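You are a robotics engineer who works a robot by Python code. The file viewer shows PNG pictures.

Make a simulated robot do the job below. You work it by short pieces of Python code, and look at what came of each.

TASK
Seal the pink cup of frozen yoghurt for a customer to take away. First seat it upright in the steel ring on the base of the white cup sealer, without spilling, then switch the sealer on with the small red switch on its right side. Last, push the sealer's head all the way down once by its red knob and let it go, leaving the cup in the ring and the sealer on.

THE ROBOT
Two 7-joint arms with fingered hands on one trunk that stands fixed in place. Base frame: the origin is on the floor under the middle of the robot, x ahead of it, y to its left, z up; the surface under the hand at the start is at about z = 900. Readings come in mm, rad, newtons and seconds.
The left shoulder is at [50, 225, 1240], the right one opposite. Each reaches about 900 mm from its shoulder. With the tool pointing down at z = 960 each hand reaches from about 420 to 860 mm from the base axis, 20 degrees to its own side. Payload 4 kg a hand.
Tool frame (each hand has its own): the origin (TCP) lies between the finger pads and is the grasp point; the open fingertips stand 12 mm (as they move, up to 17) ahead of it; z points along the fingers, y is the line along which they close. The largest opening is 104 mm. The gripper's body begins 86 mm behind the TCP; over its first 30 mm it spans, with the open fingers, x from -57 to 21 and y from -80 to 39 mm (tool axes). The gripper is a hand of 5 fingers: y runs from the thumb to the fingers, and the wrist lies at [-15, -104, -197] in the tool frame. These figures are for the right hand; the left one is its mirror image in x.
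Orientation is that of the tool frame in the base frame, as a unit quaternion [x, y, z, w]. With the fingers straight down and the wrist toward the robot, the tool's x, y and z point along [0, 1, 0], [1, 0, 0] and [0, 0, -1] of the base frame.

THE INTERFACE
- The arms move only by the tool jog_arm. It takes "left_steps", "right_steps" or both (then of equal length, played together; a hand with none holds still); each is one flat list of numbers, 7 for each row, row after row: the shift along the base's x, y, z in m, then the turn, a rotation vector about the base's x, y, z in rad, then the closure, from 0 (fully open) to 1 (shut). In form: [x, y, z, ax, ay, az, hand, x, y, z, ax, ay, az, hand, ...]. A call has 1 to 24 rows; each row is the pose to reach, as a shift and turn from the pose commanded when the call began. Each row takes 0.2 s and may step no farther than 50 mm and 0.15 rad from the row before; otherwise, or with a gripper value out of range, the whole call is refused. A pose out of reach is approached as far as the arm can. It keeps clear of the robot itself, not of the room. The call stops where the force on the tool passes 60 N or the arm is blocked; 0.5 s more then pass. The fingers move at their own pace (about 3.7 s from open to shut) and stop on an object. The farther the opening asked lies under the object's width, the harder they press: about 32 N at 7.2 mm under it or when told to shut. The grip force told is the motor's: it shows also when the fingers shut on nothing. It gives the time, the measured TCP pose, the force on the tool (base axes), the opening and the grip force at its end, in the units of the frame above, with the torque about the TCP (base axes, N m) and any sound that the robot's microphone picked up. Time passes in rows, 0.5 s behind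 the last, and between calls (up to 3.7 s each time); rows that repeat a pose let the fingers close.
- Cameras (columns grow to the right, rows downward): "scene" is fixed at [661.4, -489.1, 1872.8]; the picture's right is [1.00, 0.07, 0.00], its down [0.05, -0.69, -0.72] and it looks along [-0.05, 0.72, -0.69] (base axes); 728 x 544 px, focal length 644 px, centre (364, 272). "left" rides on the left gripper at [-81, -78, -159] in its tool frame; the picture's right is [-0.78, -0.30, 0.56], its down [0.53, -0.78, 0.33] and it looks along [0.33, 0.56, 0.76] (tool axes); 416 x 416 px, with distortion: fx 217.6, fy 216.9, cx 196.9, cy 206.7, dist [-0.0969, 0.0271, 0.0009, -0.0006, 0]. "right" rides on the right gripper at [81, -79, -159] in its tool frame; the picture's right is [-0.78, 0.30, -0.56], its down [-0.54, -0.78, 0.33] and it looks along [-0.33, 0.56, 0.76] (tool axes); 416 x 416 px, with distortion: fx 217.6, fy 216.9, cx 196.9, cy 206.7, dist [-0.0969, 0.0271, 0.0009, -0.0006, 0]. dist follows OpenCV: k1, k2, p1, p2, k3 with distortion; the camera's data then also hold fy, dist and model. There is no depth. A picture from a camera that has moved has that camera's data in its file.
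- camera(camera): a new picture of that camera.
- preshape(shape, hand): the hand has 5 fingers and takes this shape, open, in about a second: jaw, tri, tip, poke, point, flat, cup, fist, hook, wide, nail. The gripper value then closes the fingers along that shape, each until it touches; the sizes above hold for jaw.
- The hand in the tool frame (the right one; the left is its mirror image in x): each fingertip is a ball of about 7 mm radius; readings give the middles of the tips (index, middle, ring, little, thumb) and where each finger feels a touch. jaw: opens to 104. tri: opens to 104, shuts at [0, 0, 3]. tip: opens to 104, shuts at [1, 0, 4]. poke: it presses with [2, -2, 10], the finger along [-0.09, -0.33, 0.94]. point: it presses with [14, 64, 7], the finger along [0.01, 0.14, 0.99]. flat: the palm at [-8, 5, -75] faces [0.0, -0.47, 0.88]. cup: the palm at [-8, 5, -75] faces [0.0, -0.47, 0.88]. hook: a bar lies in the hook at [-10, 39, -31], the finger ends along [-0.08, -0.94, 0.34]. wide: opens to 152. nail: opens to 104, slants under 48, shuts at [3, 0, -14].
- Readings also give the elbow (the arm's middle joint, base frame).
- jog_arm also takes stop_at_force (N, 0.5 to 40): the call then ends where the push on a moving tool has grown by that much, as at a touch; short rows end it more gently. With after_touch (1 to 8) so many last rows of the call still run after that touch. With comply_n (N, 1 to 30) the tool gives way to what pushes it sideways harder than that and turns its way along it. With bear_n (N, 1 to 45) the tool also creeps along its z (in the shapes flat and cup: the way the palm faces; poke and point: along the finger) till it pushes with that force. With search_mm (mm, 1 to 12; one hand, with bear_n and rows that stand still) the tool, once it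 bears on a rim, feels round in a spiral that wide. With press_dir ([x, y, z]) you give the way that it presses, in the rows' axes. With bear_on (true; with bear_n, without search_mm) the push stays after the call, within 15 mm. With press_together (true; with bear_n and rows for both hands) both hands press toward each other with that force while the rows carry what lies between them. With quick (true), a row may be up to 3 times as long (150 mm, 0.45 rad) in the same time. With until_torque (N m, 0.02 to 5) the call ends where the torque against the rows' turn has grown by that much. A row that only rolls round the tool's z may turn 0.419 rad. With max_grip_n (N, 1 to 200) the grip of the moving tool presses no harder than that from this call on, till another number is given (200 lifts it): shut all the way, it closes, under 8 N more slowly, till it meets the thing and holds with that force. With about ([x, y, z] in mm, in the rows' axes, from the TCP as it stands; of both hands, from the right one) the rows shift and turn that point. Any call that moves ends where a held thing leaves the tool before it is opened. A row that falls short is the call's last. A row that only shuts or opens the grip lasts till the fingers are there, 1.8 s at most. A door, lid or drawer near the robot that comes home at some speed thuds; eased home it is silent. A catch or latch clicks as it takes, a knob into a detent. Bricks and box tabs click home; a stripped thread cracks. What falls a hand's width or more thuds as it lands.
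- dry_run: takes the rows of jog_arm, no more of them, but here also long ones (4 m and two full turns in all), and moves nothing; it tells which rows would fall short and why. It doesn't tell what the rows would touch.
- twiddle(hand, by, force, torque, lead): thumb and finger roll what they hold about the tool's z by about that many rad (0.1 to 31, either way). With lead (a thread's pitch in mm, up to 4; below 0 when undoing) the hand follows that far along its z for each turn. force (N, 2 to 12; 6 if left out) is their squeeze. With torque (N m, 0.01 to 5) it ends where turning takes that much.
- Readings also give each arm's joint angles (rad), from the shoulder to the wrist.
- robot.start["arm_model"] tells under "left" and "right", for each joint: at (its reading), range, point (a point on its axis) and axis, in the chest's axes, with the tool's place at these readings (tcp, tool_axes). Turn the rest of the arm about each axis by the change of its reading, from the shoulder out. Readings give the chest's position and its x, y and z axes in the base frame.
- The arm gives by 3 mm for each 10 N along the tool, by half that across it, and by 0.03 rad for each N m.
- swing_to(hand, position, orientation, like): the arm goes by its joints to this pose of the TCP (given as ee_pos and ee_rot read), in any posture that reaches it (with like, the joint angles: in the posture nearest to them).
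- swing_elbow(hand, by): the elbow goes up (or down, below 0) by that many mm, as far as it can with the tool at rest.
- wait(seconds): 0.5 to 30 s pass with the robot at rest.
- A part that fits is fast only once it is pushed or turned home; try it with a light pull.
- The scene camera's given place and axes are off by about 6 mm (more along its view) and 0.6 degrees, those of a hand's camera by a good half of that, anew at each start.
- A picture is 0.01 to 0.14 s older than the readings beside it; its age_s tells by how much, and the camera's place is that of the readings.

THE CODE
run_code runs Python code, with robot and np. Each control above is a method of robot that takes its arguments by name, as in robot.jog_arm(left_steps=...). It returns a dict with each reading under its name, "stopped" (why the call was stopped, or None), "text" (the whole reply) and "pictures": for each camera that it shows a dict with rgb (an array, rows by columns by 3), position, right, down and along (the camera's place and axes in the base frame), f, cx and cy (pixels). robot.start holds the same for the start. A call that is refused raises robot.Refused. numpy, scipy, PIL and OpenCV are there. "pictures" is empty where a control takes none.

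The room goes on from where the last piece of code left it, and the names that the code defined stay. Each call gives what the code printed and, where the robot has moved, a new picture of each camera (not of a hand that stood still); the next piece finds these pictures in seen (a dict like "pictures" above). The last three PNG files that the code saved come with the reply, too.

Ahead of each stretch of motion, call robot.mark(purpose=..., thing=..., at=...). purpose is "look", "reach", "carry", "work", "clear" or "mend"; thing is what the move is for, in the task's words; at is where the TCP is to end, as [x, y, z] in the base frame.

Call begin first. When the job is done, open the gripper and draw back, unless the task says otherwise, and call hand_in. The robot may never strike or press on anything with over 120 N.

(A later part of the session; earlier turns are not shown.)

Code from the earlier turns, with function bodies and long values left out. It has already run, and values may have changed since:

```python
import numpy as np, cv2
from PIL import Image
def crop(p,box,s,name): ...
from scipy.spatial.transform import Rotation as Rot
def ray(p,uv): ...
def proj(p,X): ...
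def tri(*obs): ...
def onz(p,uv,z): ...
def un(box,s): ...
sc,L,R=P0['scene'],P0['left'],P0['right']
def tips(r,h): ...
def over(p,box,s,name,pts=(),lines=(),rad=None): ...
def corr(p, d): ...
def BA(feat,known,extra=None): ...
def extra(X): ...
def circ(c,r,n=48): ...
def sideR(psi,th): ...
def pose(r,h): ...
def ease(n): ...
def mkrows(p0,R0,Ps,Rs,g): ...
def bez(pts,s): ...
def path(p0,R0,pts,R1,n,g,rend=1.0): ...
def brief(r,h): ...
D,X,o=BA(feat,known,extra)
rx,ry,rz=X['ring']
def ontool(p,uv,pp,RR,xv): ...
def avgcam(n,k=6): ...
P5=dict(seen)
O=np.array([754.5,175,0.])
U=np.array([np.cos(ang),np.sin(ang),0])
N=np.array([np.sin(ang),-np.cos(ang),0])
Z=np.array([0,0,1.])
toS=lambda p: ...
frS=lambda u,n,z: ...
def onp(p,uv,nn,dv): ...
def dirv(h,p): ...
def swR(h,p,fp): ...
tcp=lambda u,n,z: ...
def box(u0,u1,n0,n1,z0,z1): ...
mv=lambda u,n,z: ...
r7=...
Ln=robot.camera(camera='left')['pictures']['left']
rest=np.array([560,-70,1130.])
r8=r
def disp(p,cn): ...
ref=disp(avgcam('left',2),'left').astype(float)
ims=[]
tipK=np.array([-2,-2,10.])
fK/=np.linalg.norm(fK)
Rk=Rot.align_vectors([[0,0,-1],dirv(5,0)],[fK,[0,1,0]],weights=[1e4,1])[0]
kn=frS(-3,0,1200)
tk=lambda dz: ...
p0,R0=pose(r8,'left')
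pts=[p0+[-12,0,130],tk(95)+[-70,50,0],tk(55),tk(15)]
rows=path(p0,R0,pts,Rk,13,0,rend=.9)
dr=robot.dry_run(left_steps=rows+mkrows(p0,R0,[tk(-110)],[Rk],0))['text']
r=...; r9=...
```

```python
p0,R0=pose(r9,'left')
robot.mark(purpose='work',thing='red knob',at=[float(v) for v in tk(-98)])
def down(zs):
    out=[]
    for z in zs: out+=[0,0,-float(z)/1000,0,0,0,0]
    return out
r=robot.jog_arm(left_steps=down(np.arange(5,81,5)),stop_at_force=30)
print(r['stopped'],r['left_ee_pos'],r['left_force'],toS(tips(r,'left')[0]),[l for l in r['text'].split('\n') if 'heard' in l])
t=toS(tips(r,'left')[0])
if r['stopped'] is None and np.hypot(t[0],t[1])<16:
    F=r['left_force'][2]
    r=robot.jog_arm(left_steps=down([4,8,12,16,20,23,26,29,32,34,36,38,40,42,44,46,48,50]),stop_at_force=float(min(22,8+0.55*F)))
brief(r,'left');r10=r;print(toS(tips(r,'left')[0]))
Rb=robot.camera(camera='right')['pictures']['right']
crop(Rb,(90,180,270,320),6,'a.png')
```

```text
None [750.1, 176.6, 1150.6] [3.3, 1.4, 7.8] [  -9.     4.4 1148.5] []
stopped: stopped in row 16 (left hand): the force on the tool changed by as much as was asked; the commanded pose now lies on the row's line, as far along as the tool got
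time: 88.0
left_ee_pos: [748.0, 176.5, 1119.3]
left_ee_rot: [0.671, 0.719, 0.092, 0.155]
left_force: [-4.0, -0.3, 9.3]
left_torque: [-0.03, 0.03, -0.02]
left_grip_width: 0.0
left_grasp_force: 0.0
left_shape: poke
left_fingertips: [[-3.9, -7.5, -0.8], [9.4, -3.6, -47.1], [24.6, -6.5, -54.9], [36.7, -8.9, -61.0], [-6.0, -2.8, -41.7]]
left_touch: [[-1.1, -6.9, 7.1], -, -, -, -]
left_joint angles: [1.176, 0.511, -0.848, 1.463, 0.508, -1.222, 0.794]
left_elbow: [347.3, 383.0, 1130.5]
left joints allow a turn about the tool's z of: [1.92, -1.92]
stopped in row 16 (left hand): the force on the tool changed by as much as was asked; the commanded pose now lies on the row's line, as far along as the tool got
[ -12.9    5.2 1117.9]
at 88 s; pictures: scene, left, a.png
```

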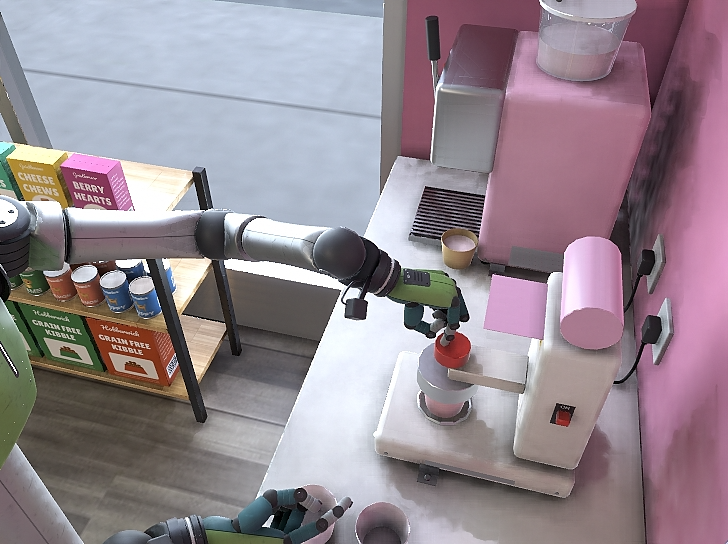

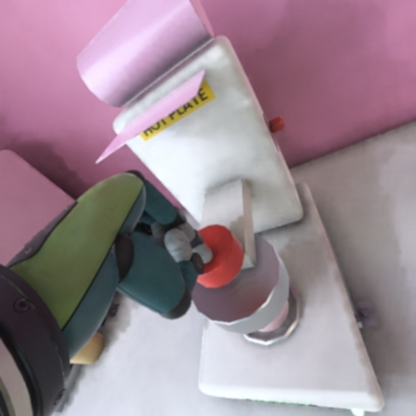

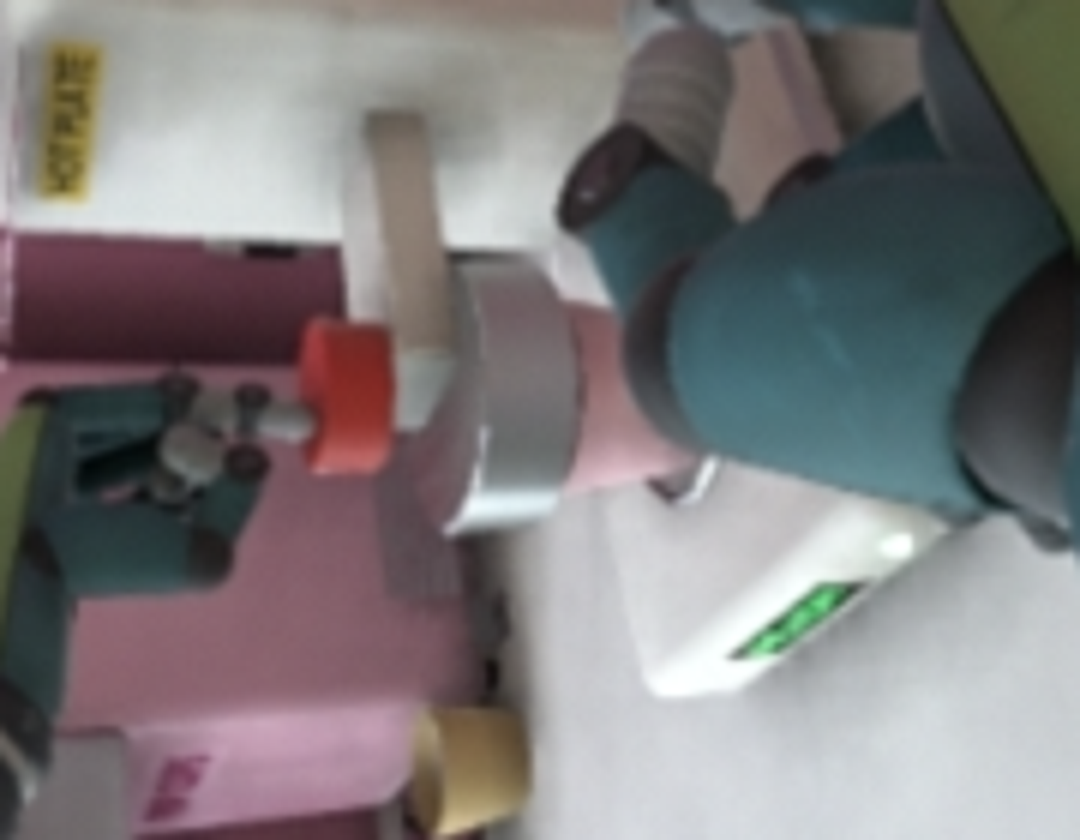

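```python
P10=dict(seen)
dz=90
ls=[circ((rx,ry,1199.5-dz),27.5),circ((rx,ry,1150-dz),50),circ((rx,ry,1117-dz),50),circ((755,175,1019.5),39.5)]
over(corr(P10['scene'],D['scene']),(400,310,510,430),8,'a.png',lines=ls)
Rb=avgcam('right',4)
over(corr(Rb,D['right']),(120,205,220,285),10,'b.png',lines=ls)
Image.fromarray(np.vstack([disp(Rb,'right'),disp(P10['left'],'left')])).save('c.png')
```

```text
at 88 s; pictures: a.png, b.png, c.png
```

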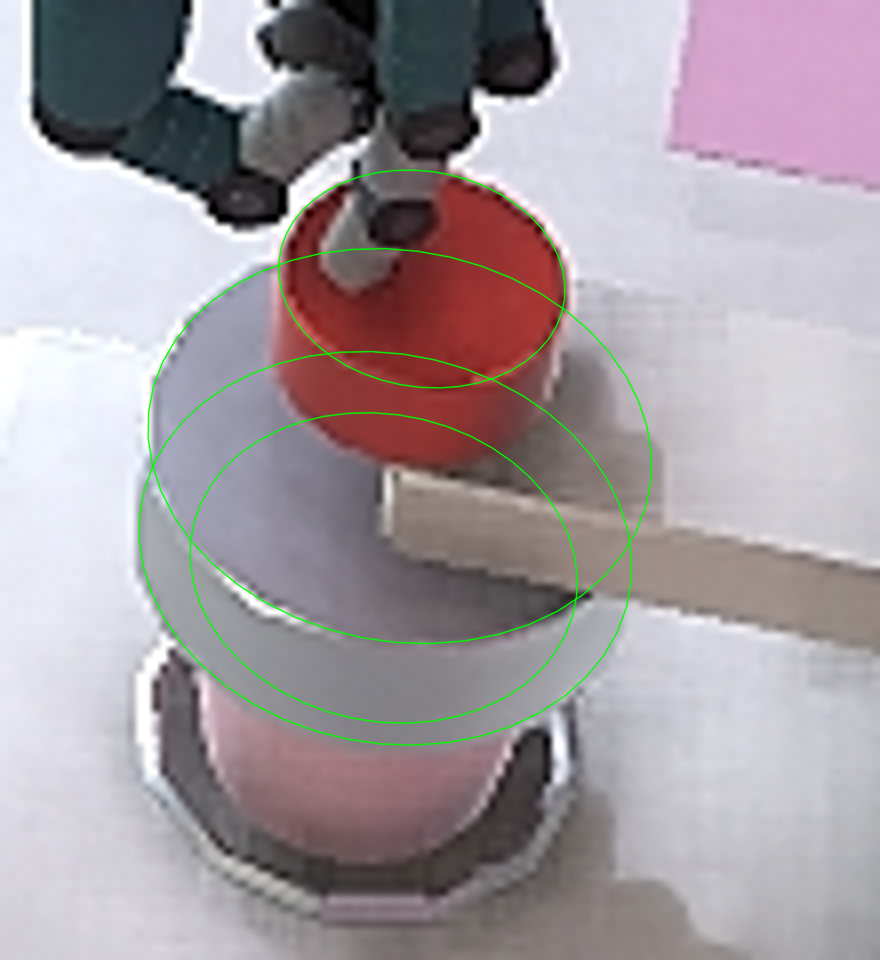

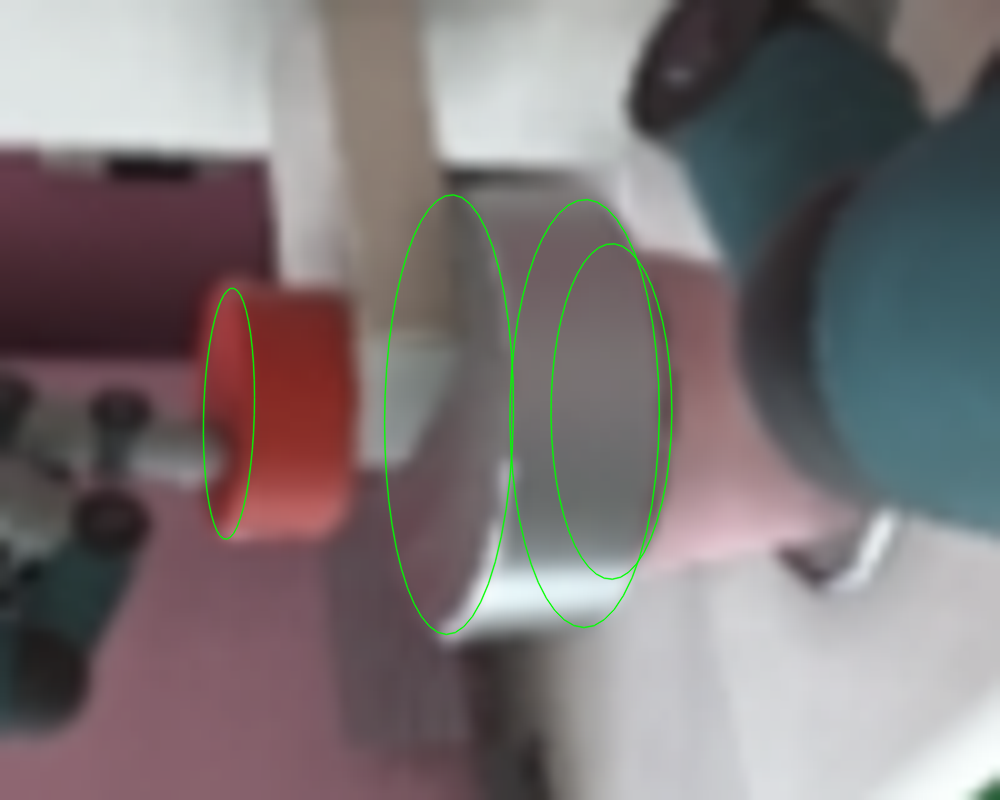

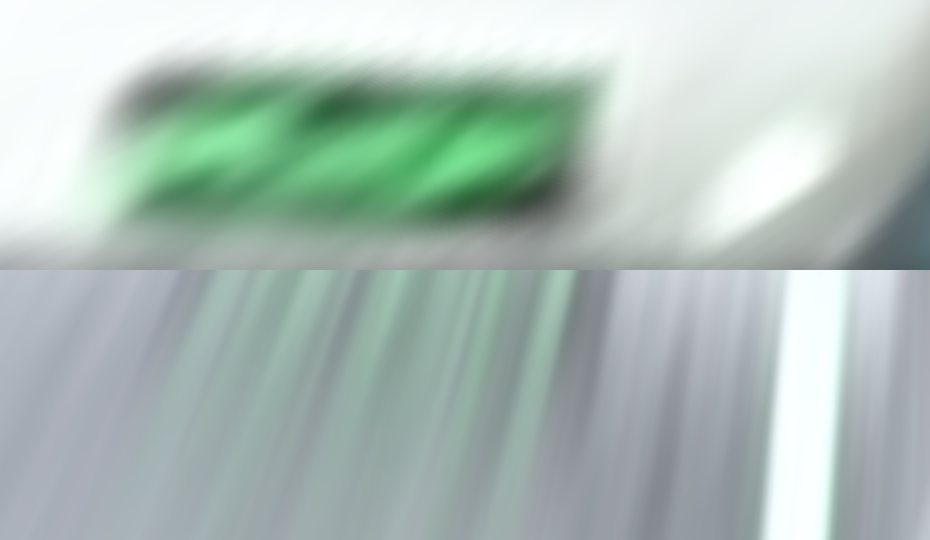

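```python
from PIL import ImageDraw,ImageFont
import glob
fs=glob.glob('/usr/**/DejaVuSans-Bold.ttf',recursive=True)[:1];print(fs)
def word(w):
    if fs:
        im=Image.new('L',(900,200));ImageDraw.Draw(im).text((20,20),w,font=ImageFont.truetype(fs[0],100),fill=255);A=np.array(im)
    else:
        im=Image.new('L',(900,200));ImageDraw.Draw(im).text((20,20),w,font=ImageFont.load_default(100),fill=255,stroke_width=3);A=np.array(im)
    ys,xs=np.nonzero(A);return (A[ys.min():ys.max()+1,xs.min():xs.max()+1]/255.).astype(np.float32)
Rb=avgcam('right',10);pc=corr(Rb,D['right'])
u0=np.mean([toS(X[k])[0] for k in('d1','d2','led')])
bx=(208,273,240,294);ss=6
gx,gy=np.meshgrid(bx[0]+(np.arange((bx[2]-bx[0])*ss)+.5)/ss-.5,bx[1]+(np.arange((bx[3]-bx[1])*ss)+.5)/ss-.5)
cs=np.array([[-40,947],[40,947],[40,927],[-40,927]],np.float32)
H=cv2.getPerspectiveTransform(proj(pc,[frS(u0,n,z) for n,z in cs]).astype(np.float32),cs)
obs=Rb['rgb'][bx[1]:bx[3],bx[0]:bx[2]].astype(float)@[.3,.59,.11]
def model(x,T):
    m=cv2.perspectiveTransform(np.dstack([gx+x[0],gy+x[1]]),H);n,z=m[...,0],m[...,1]-937
    pan=np.clip((x[2]-abs(n))/1+.5,0,1)*np.clip((x[3]-abs(z))/1+.5,0,1)
    t=cv2.remap(T,((n/x[4]+1)/2*T.shape[1]).astype(np.float32),((1-(z-x[7])/x[5])/2*T.shape[0]).astype(np.float32),cv2.INTER_LINEAR)
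    f=lambda A:cv2.resize(cv2.GaussianBlur(A.astype(np.float32),(31,31),abs(x[6])*ss),obs.shape[::-1],interpolation=cv2.INTER_AREA)
    return f(pan),f(t)
from scipy.optimize import minimize
for w in ['SEALED','SEALING','READY','HEATING','DONE','HOLD','NO CUP','ERROR','PRESS','RELEASE']:
    T=word(w)
    def cost(x):
        pa,t=model(x,T);yy,xx=np.mgrid[:obs.shape[0],:obs.shape[1]]
        A=np.c_[np.ones(obs.size),pa.ravel(),t.ravel(),(yy*(1-pa)).ravel(),(xx*(1-pa)).ravel()][msk];y=obs.ravel()[msk]
        return np.sqrt(np.mean((A@np.linalg.lstsq(A,y,rcond=None)[0]-y)**2))
    g=Rb['rgb'][bx[1]:bx[3],bx[0]:bx[2]].astype(int)
    msk=cv2.dilate(((g[...,1]-g[...,0])>25).astype(np.uint8),np.ones((3,3),np.uint8)).ravel()>0
    o=min((minimize(cost,[dx,dy,39,10,35,7,.5,0],method='Powell',options=dict(maxfev=700)) for dx,dy in[(0,0),(1,-1)]),key=lambda o:o.fun)
    print(w,round(o.fun,1),o.x.round(1))
```

```text
[]
SEALED 18.0 [-0.6  0.  36.3 12.  31.6  5.4  0.6  0.1]
SEALING 18.1 [-0.7  0.  36.5 12.4 30.5  4.2  0.5  0.1]
READY 13.6 [-0.8  0.  36.1 11.5 33.1  6.8  0.6 -0.3]
HEATING 18.2 [-0.6 -0.  36.4 12.5 29.9  4.1  0.6 -0.1]
DONE 17.3 [-0.5 -0.  36.8 11.7 33.   3.7  0.8 -0.1]
HOLD 17.4 [-0.6 -0.1 36.8 12.4 31.3  3.4  0.6  0.1]
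NO CUP 16.4 [-0.6 -0.  36.6 12.  31.8  5.   0.6 -0. ]
ERROR 16.9 [-0.6 -0.1 36.3 11.8 32.1  6.1  0.6 -0.3]
PRESS 17.2 [-0.7 -0.  36.3 12.  31.4  5.5  0.6  0. ]
RELEASE 16.0 [-0.5 -0.1 35.7 11.4 31.   5.6  0.7  0. ]
at 88 s; pictures: none, as the robot has not moved
```

```python
import os
print(sorted(os.listdir('.')))
print(r10['text'])
print(Rb['position'],Rb['along'],Rb['right'])
print(w if isinstance(w,str) else '', r9['right_ee_pos'],r9['right_ee_rot'],r8['right_ee_pos'],r8['right_ee_rot'])
crop(Rb,(200,262,250,302),20,'a.png')
```

```text
['.link', '.mark', '.new', '.shown', 'a.png', 'b.png', 'c.png', 'now.json', 'pics', 'printed.txt', 'x.png']
time: 88.0
left_ee_pos: [748.0, 176.5, 1119.3]
left_ee_rot: [0.671, 0.719, 0.092, 0.155]
left_force: [-4.0, -0.3, 9.3]
left_torque: [-0.03, 0.03, -0.02]
left_grip_width: 0.0
left_grasp_force: 0.0
left_shape: poke
left_fingertips: [[-3.9, -7.5, -0.8], [9.4, -3.6, -47.1], [24.6, -6.5, -54.9], [36.7, -8.9, -61.0], [-6.0, -2.8, -41.7]]
left_touch: [[-1.1, -6.9, 7.1], -, -, -, -]
left_joint angles: [1.176, 0.511, -0.848, 1.463, 0.508, -1.222, 0.794]
left_elbow: [347.3, 383.0, 1130.5]
right_ee_pos: [559.2, -70.4, 1130.7]
right_ee_rot: [0.619, 0.194, 0.543, -0.534]
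right_force: [0.3, -0.1, 0.1]
right_torque: [-0.02, -0.01, 0.01]
right_grip_width: 0.0
right_grasp_force: 0.1
right_shape: point
right_fingertips: [[13.2, 63.3, -0.3], [-9.8, -6.4, -57.5], [-24.8, -8.9, -62.2], [-36.6, -9.8, -67.5], [18.1, 31.3, -27.4]]
right_joint angles: [0.407, 0.597, -0.524, 2.196, -2.841, 0.773, -0.623]
right_elbow: [183.8, -413.3, 975.7]
left joints allow a turn about the tool's z of: [1.92, -1.92]
chest position: [-1.6, -0.2, 1240.0]
chest axes: [[1.0, 0.0, 0.0007], [0.0, 1.0, 0.0002], [-0.0007, -0.0002, 1.0]]
stopped in row 16 (left hand): the force on the tool changed by as much as was asked; the commanded pose now lies on the row's line, as far along as the tool got
[ 449.6 -206.3 1213.6] [ 0.698  0.578 -0.423] [-0.278 -0.326 -0.904]
RELEASE [559.9, -70.2, 1130.4] [0.619, 0.194, 0.543, -0.534] [559.6, -70.5, 1130.3] [0.62, 0.193, 0.542, -0.533]
at 88 s; pictures: a.png
```

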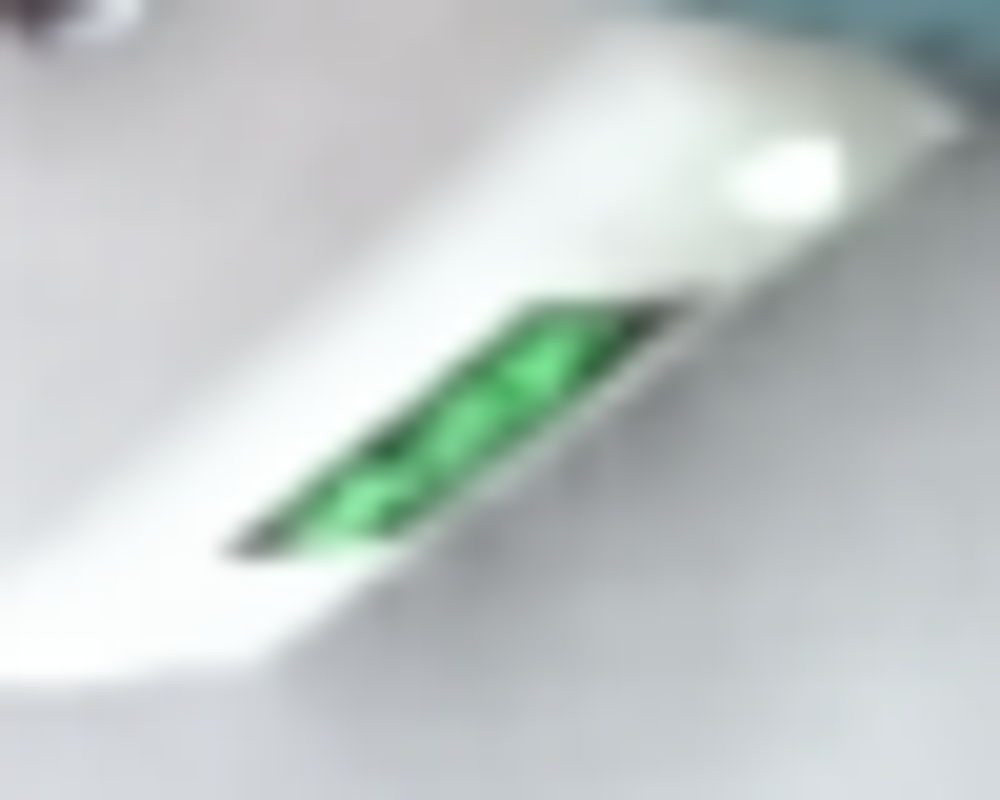

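```python
r=robot.wait(seconds=1.0);brief(r,'left');r10=r
Rb2=avgcam('right',10)
im=np.hstack([Rb['rgb'][262:302,200:250],Rb2['rgb'][262:302,200:250]]);crop(im,(0,0,100,40),13,'a.png')
```

```text
stopped: None
time: 89.0
left_ee_pos: [748.3, 176.5, 1118.3]
left_ee_rot: [0.669, 0.723, 0.09, 0.15]
left_force: [-0.7, -1.3, 10.1]
left_mean force: [-1.47, -1.07, 9.17]
left_torque: [-0.02, 0.01, 0.0]
left_grip_width: 0.0
left_grasp_force: 0.1
left_shape: poke
left_fingertips: [[-3.6, -8.4, -0.9], [9.4, -3.6, -47.1], [24.6, -6.5, -54.9], [36.7, -8.9, -61.0], [-6.0, -2.8, -41.7]]
left_touch: [[-2.7, -6.3, 6.9], -, -, -, -]
left_joint angles: [1.183, 0.504, -0.85, 1.452, 0.51, -1.234, 0.794]
left_elbow: [345.6, 381.1, 1134.7]
at 89 s; pictures: scene, a.png
```

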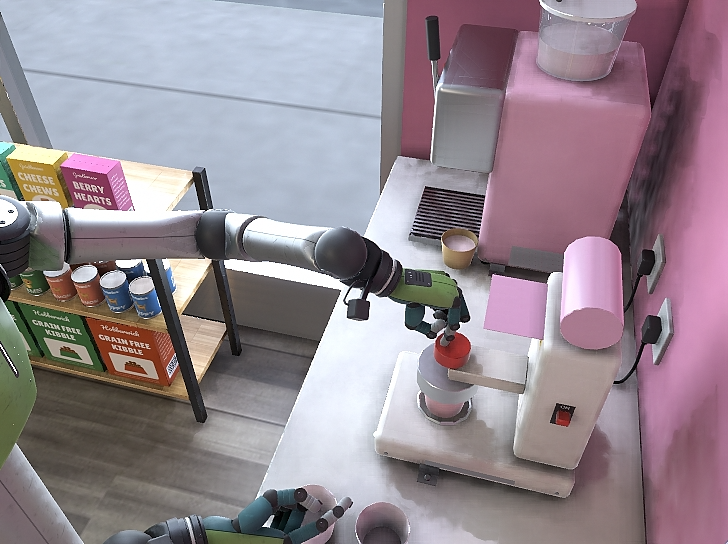

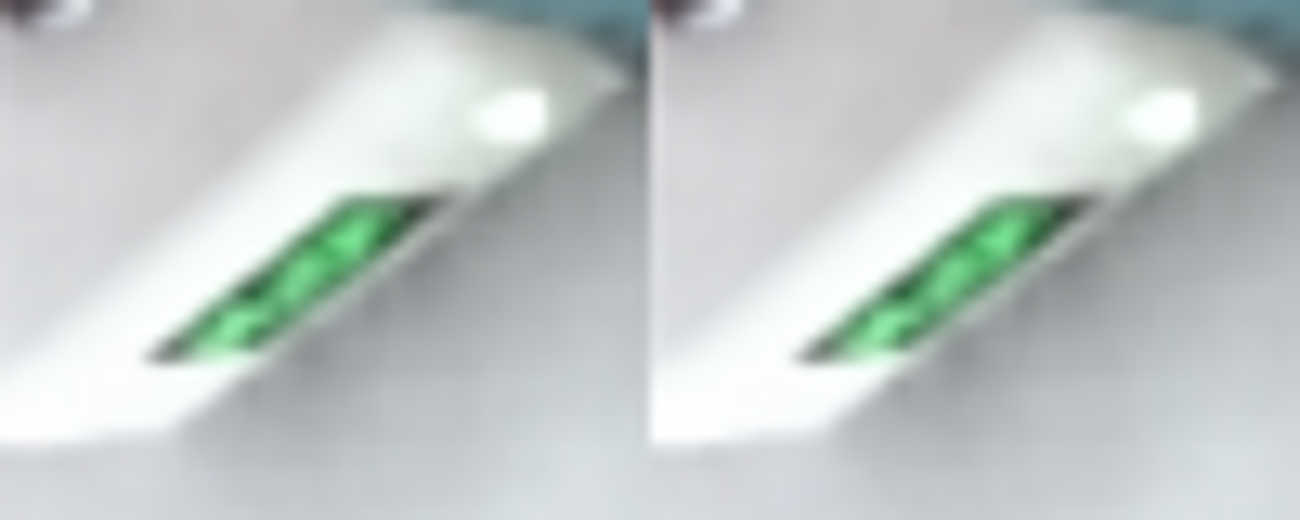

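```python
p0,R0=pose(r10,'left')
end=np.array([590,215,1260.])
robot.mark(purpose='clear',thing='red knob',at=[float(v) for v in end])
up=[p0+[0,0,z] for z in (6,16,29,44,60,76,92,108,124)]
s=np.cumsum([17,19,22,25,26,25,22,17,11,5.]);s/=s[-1]
Ps=up+list(bez([up[-1],p0+[0,0,165],end+[90,-20,10],end],s))
r=robot.jog_arm(left_steps=mkrows(p0,R0,Ps,[R0]*len(Ps),0))
brief(r,'left');r11=r
Sx=avgcam('scene',3);Lx=avgcam('left',6);Rx=avgcam('right',6)
crop(np.hstack([P5['scene']['rgb'][280:450,400:590],Sx['rgb'][280:450,400:590]]),(0,0,380,170),4,'a.png')
Image.fromarray(np.vstack([disp(Lx,'left'),disp(Rx,'right')])).save('b.png')
crop(Lx,(160,60,360,330),4,'c.png')
```

```text
stopped: None
time: 93.2
left_ee_pos: [590.3, 215.5, 1254.7]
left_ee_rot: [0.669, 0.723, 0.091, 0.147]
left_force: [0.0, 0.1, -0.2]
left_torque: [0.01, 0.0, 0.01]
left_grip_width: 0.0
left_grasp_force: 0.0
left_shape: poke
left_fingertips: [[-3.2, 0.5, 2.8], [9.4, -3.6, -47.1], [24.6, -6.5, -54.9], [36.7, -8.9, -61.0], [-6.0, -2.8, -41.7]]
left_joint angles: [1.292, 0.731, -0.66, 1.967, 0.768, -1.709, 0.864]
left_elbow: [312.0, 450.4, 1175.9]
left joints allow a turn about the tool's z of: [3.665, -2.443]
at 93 s; pictures: scene, left, a.png, b.png, c.png
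```

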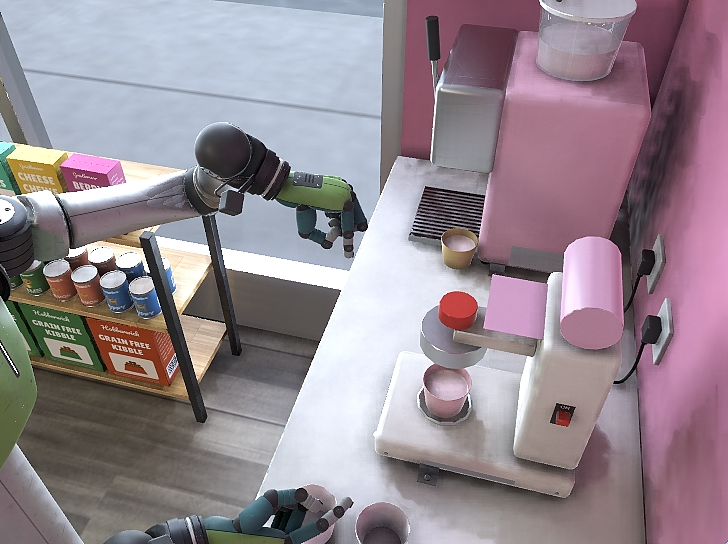

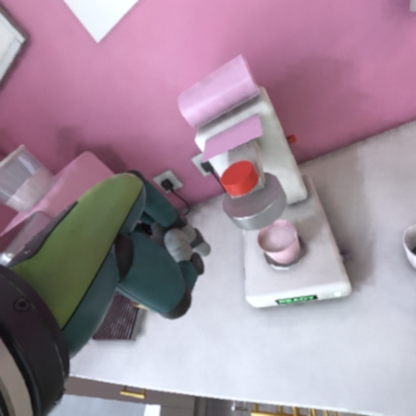

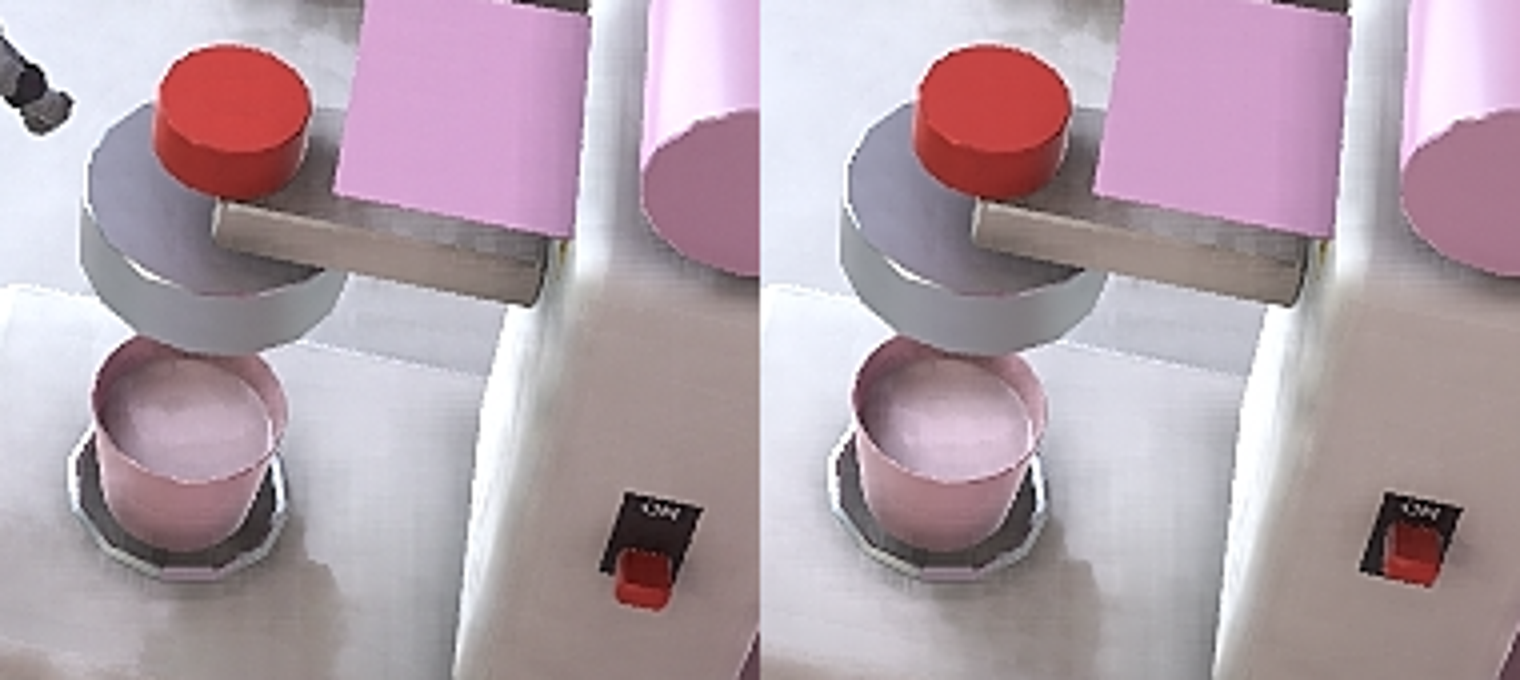

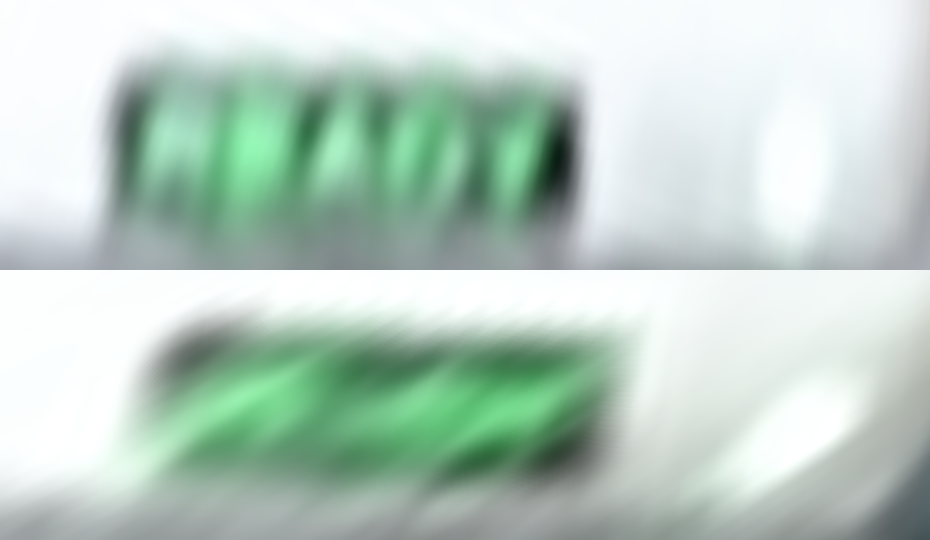

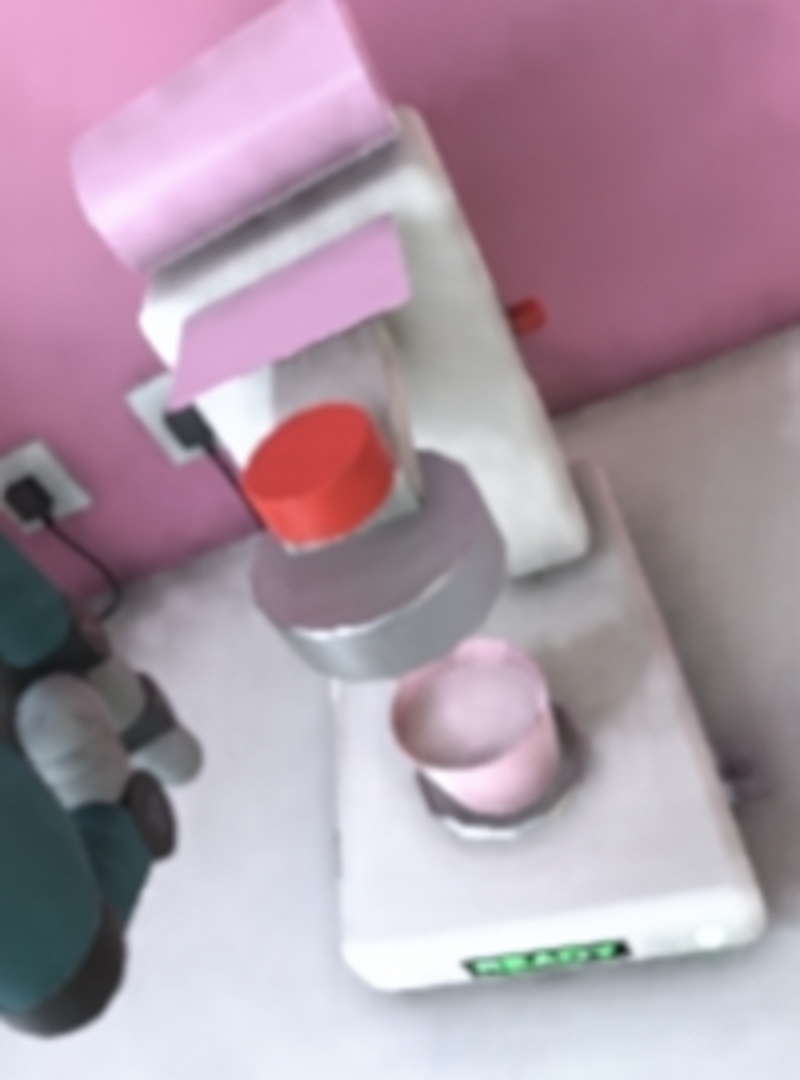

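```python
A=Rb2['rgb'].astype(np.float32);B=avgcam('right',10)['rgb'].astype(np.float32)
for nm,(x0,y0,x1,y1) in dict(cups=(285,105,380,185),col=(50,145,170,190),edge=(240,340,310,410)).items():
    ga,gb=A[y0:y1,x0:x1].mean(2),B[y0:y1,x0:x1].mean(2)
    print(nm,cv2.findTransformECC(ga,gb,np.eye(2,3,dtype=np.float32),cv2.MOTION_TRANSLATION)[1][:,2])
ca,cb_=A[262:302,200:250],B[262:302,200:250]
im=np.hstack([ca,cb_,np.clip(128+2*(ca-cb_),0,255)]).astype(np.uint8);crop(im,(0,0,150,40),10,'a.png')
Image.fromarray(np.hstack([sc['rgb'][:,250:],Sx['rgb'][:,250:]])).save('b.png')
```

```text
cups [0.152 0.173]
col [-0.209 -0.204]
edge [0.026 0.238]
at 93 s; pictures: a.png, b.png
```

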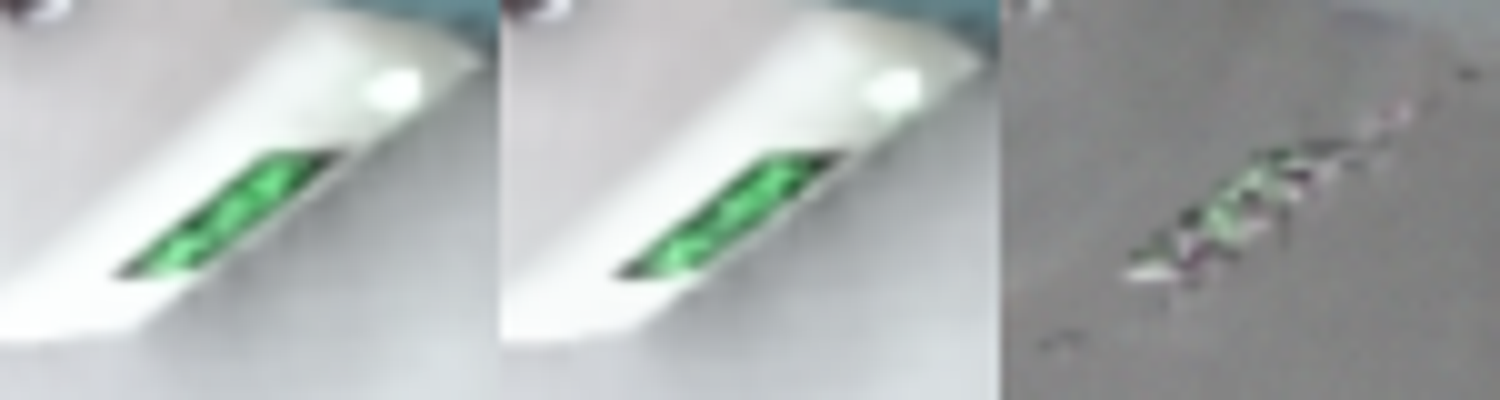

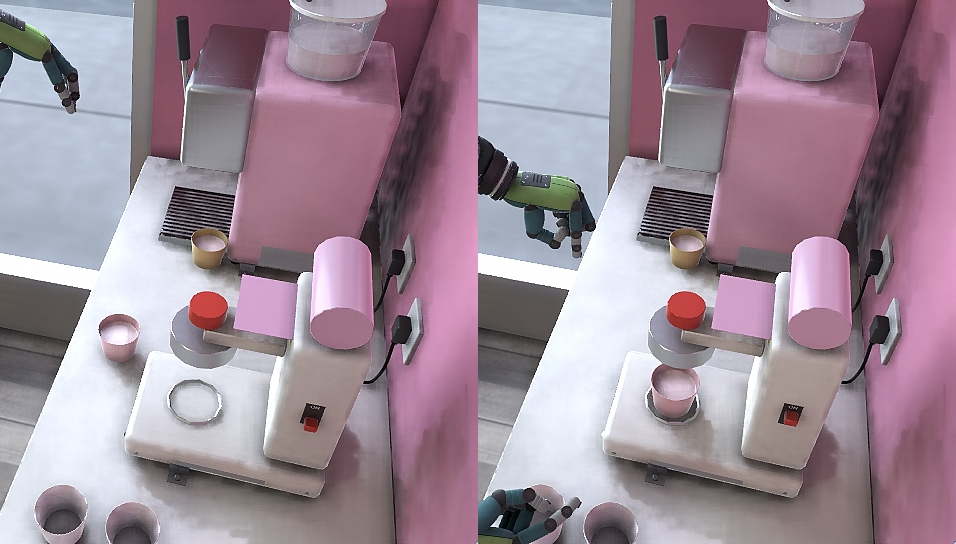

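```python
robot.mark(purpose='clear',thing='red knob',at=r11['left_ee_pos'])
r=robot.preshape(shape='jaw',hand='left')
robot.mark(purpose='clear',thing='small red switch',at=r11['right_ee_pos'])
r=robot.preshape(shape='jaw',hand='right')
print(r['left_grip_width'],r['right_grip_width'],r['left_force'],r['right_force'],[l for l in r['text'].split('\n') if 'heard' in l])
```

```text
97.6 95.9 [-0.5, -0.7, 0.0] [0.2, -0.2, -0.5] []
at 95 s; pictures: scene, right, left
```

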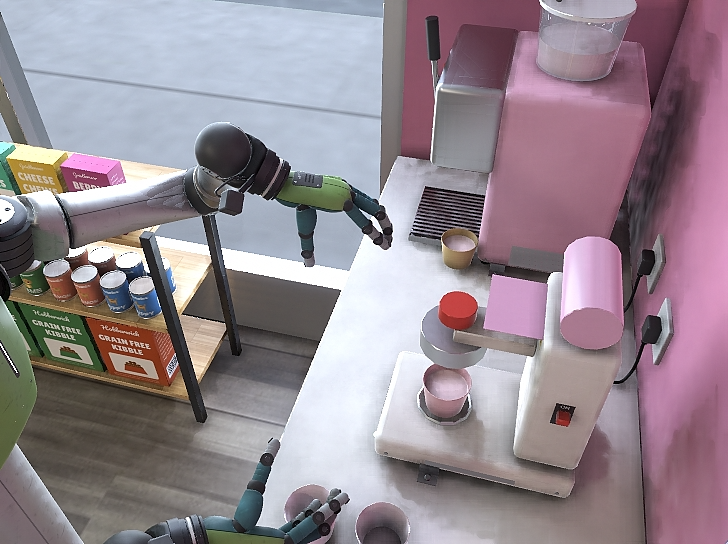

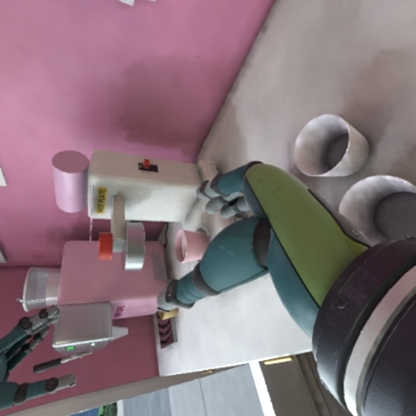

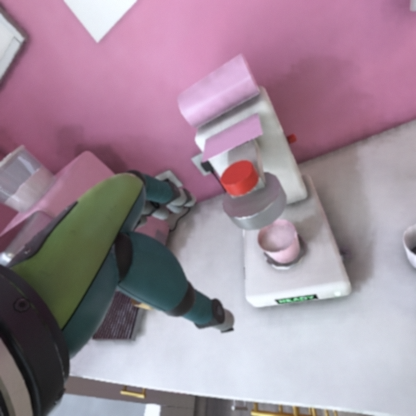

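Request:
hand_in()

```text
Handed in.
```

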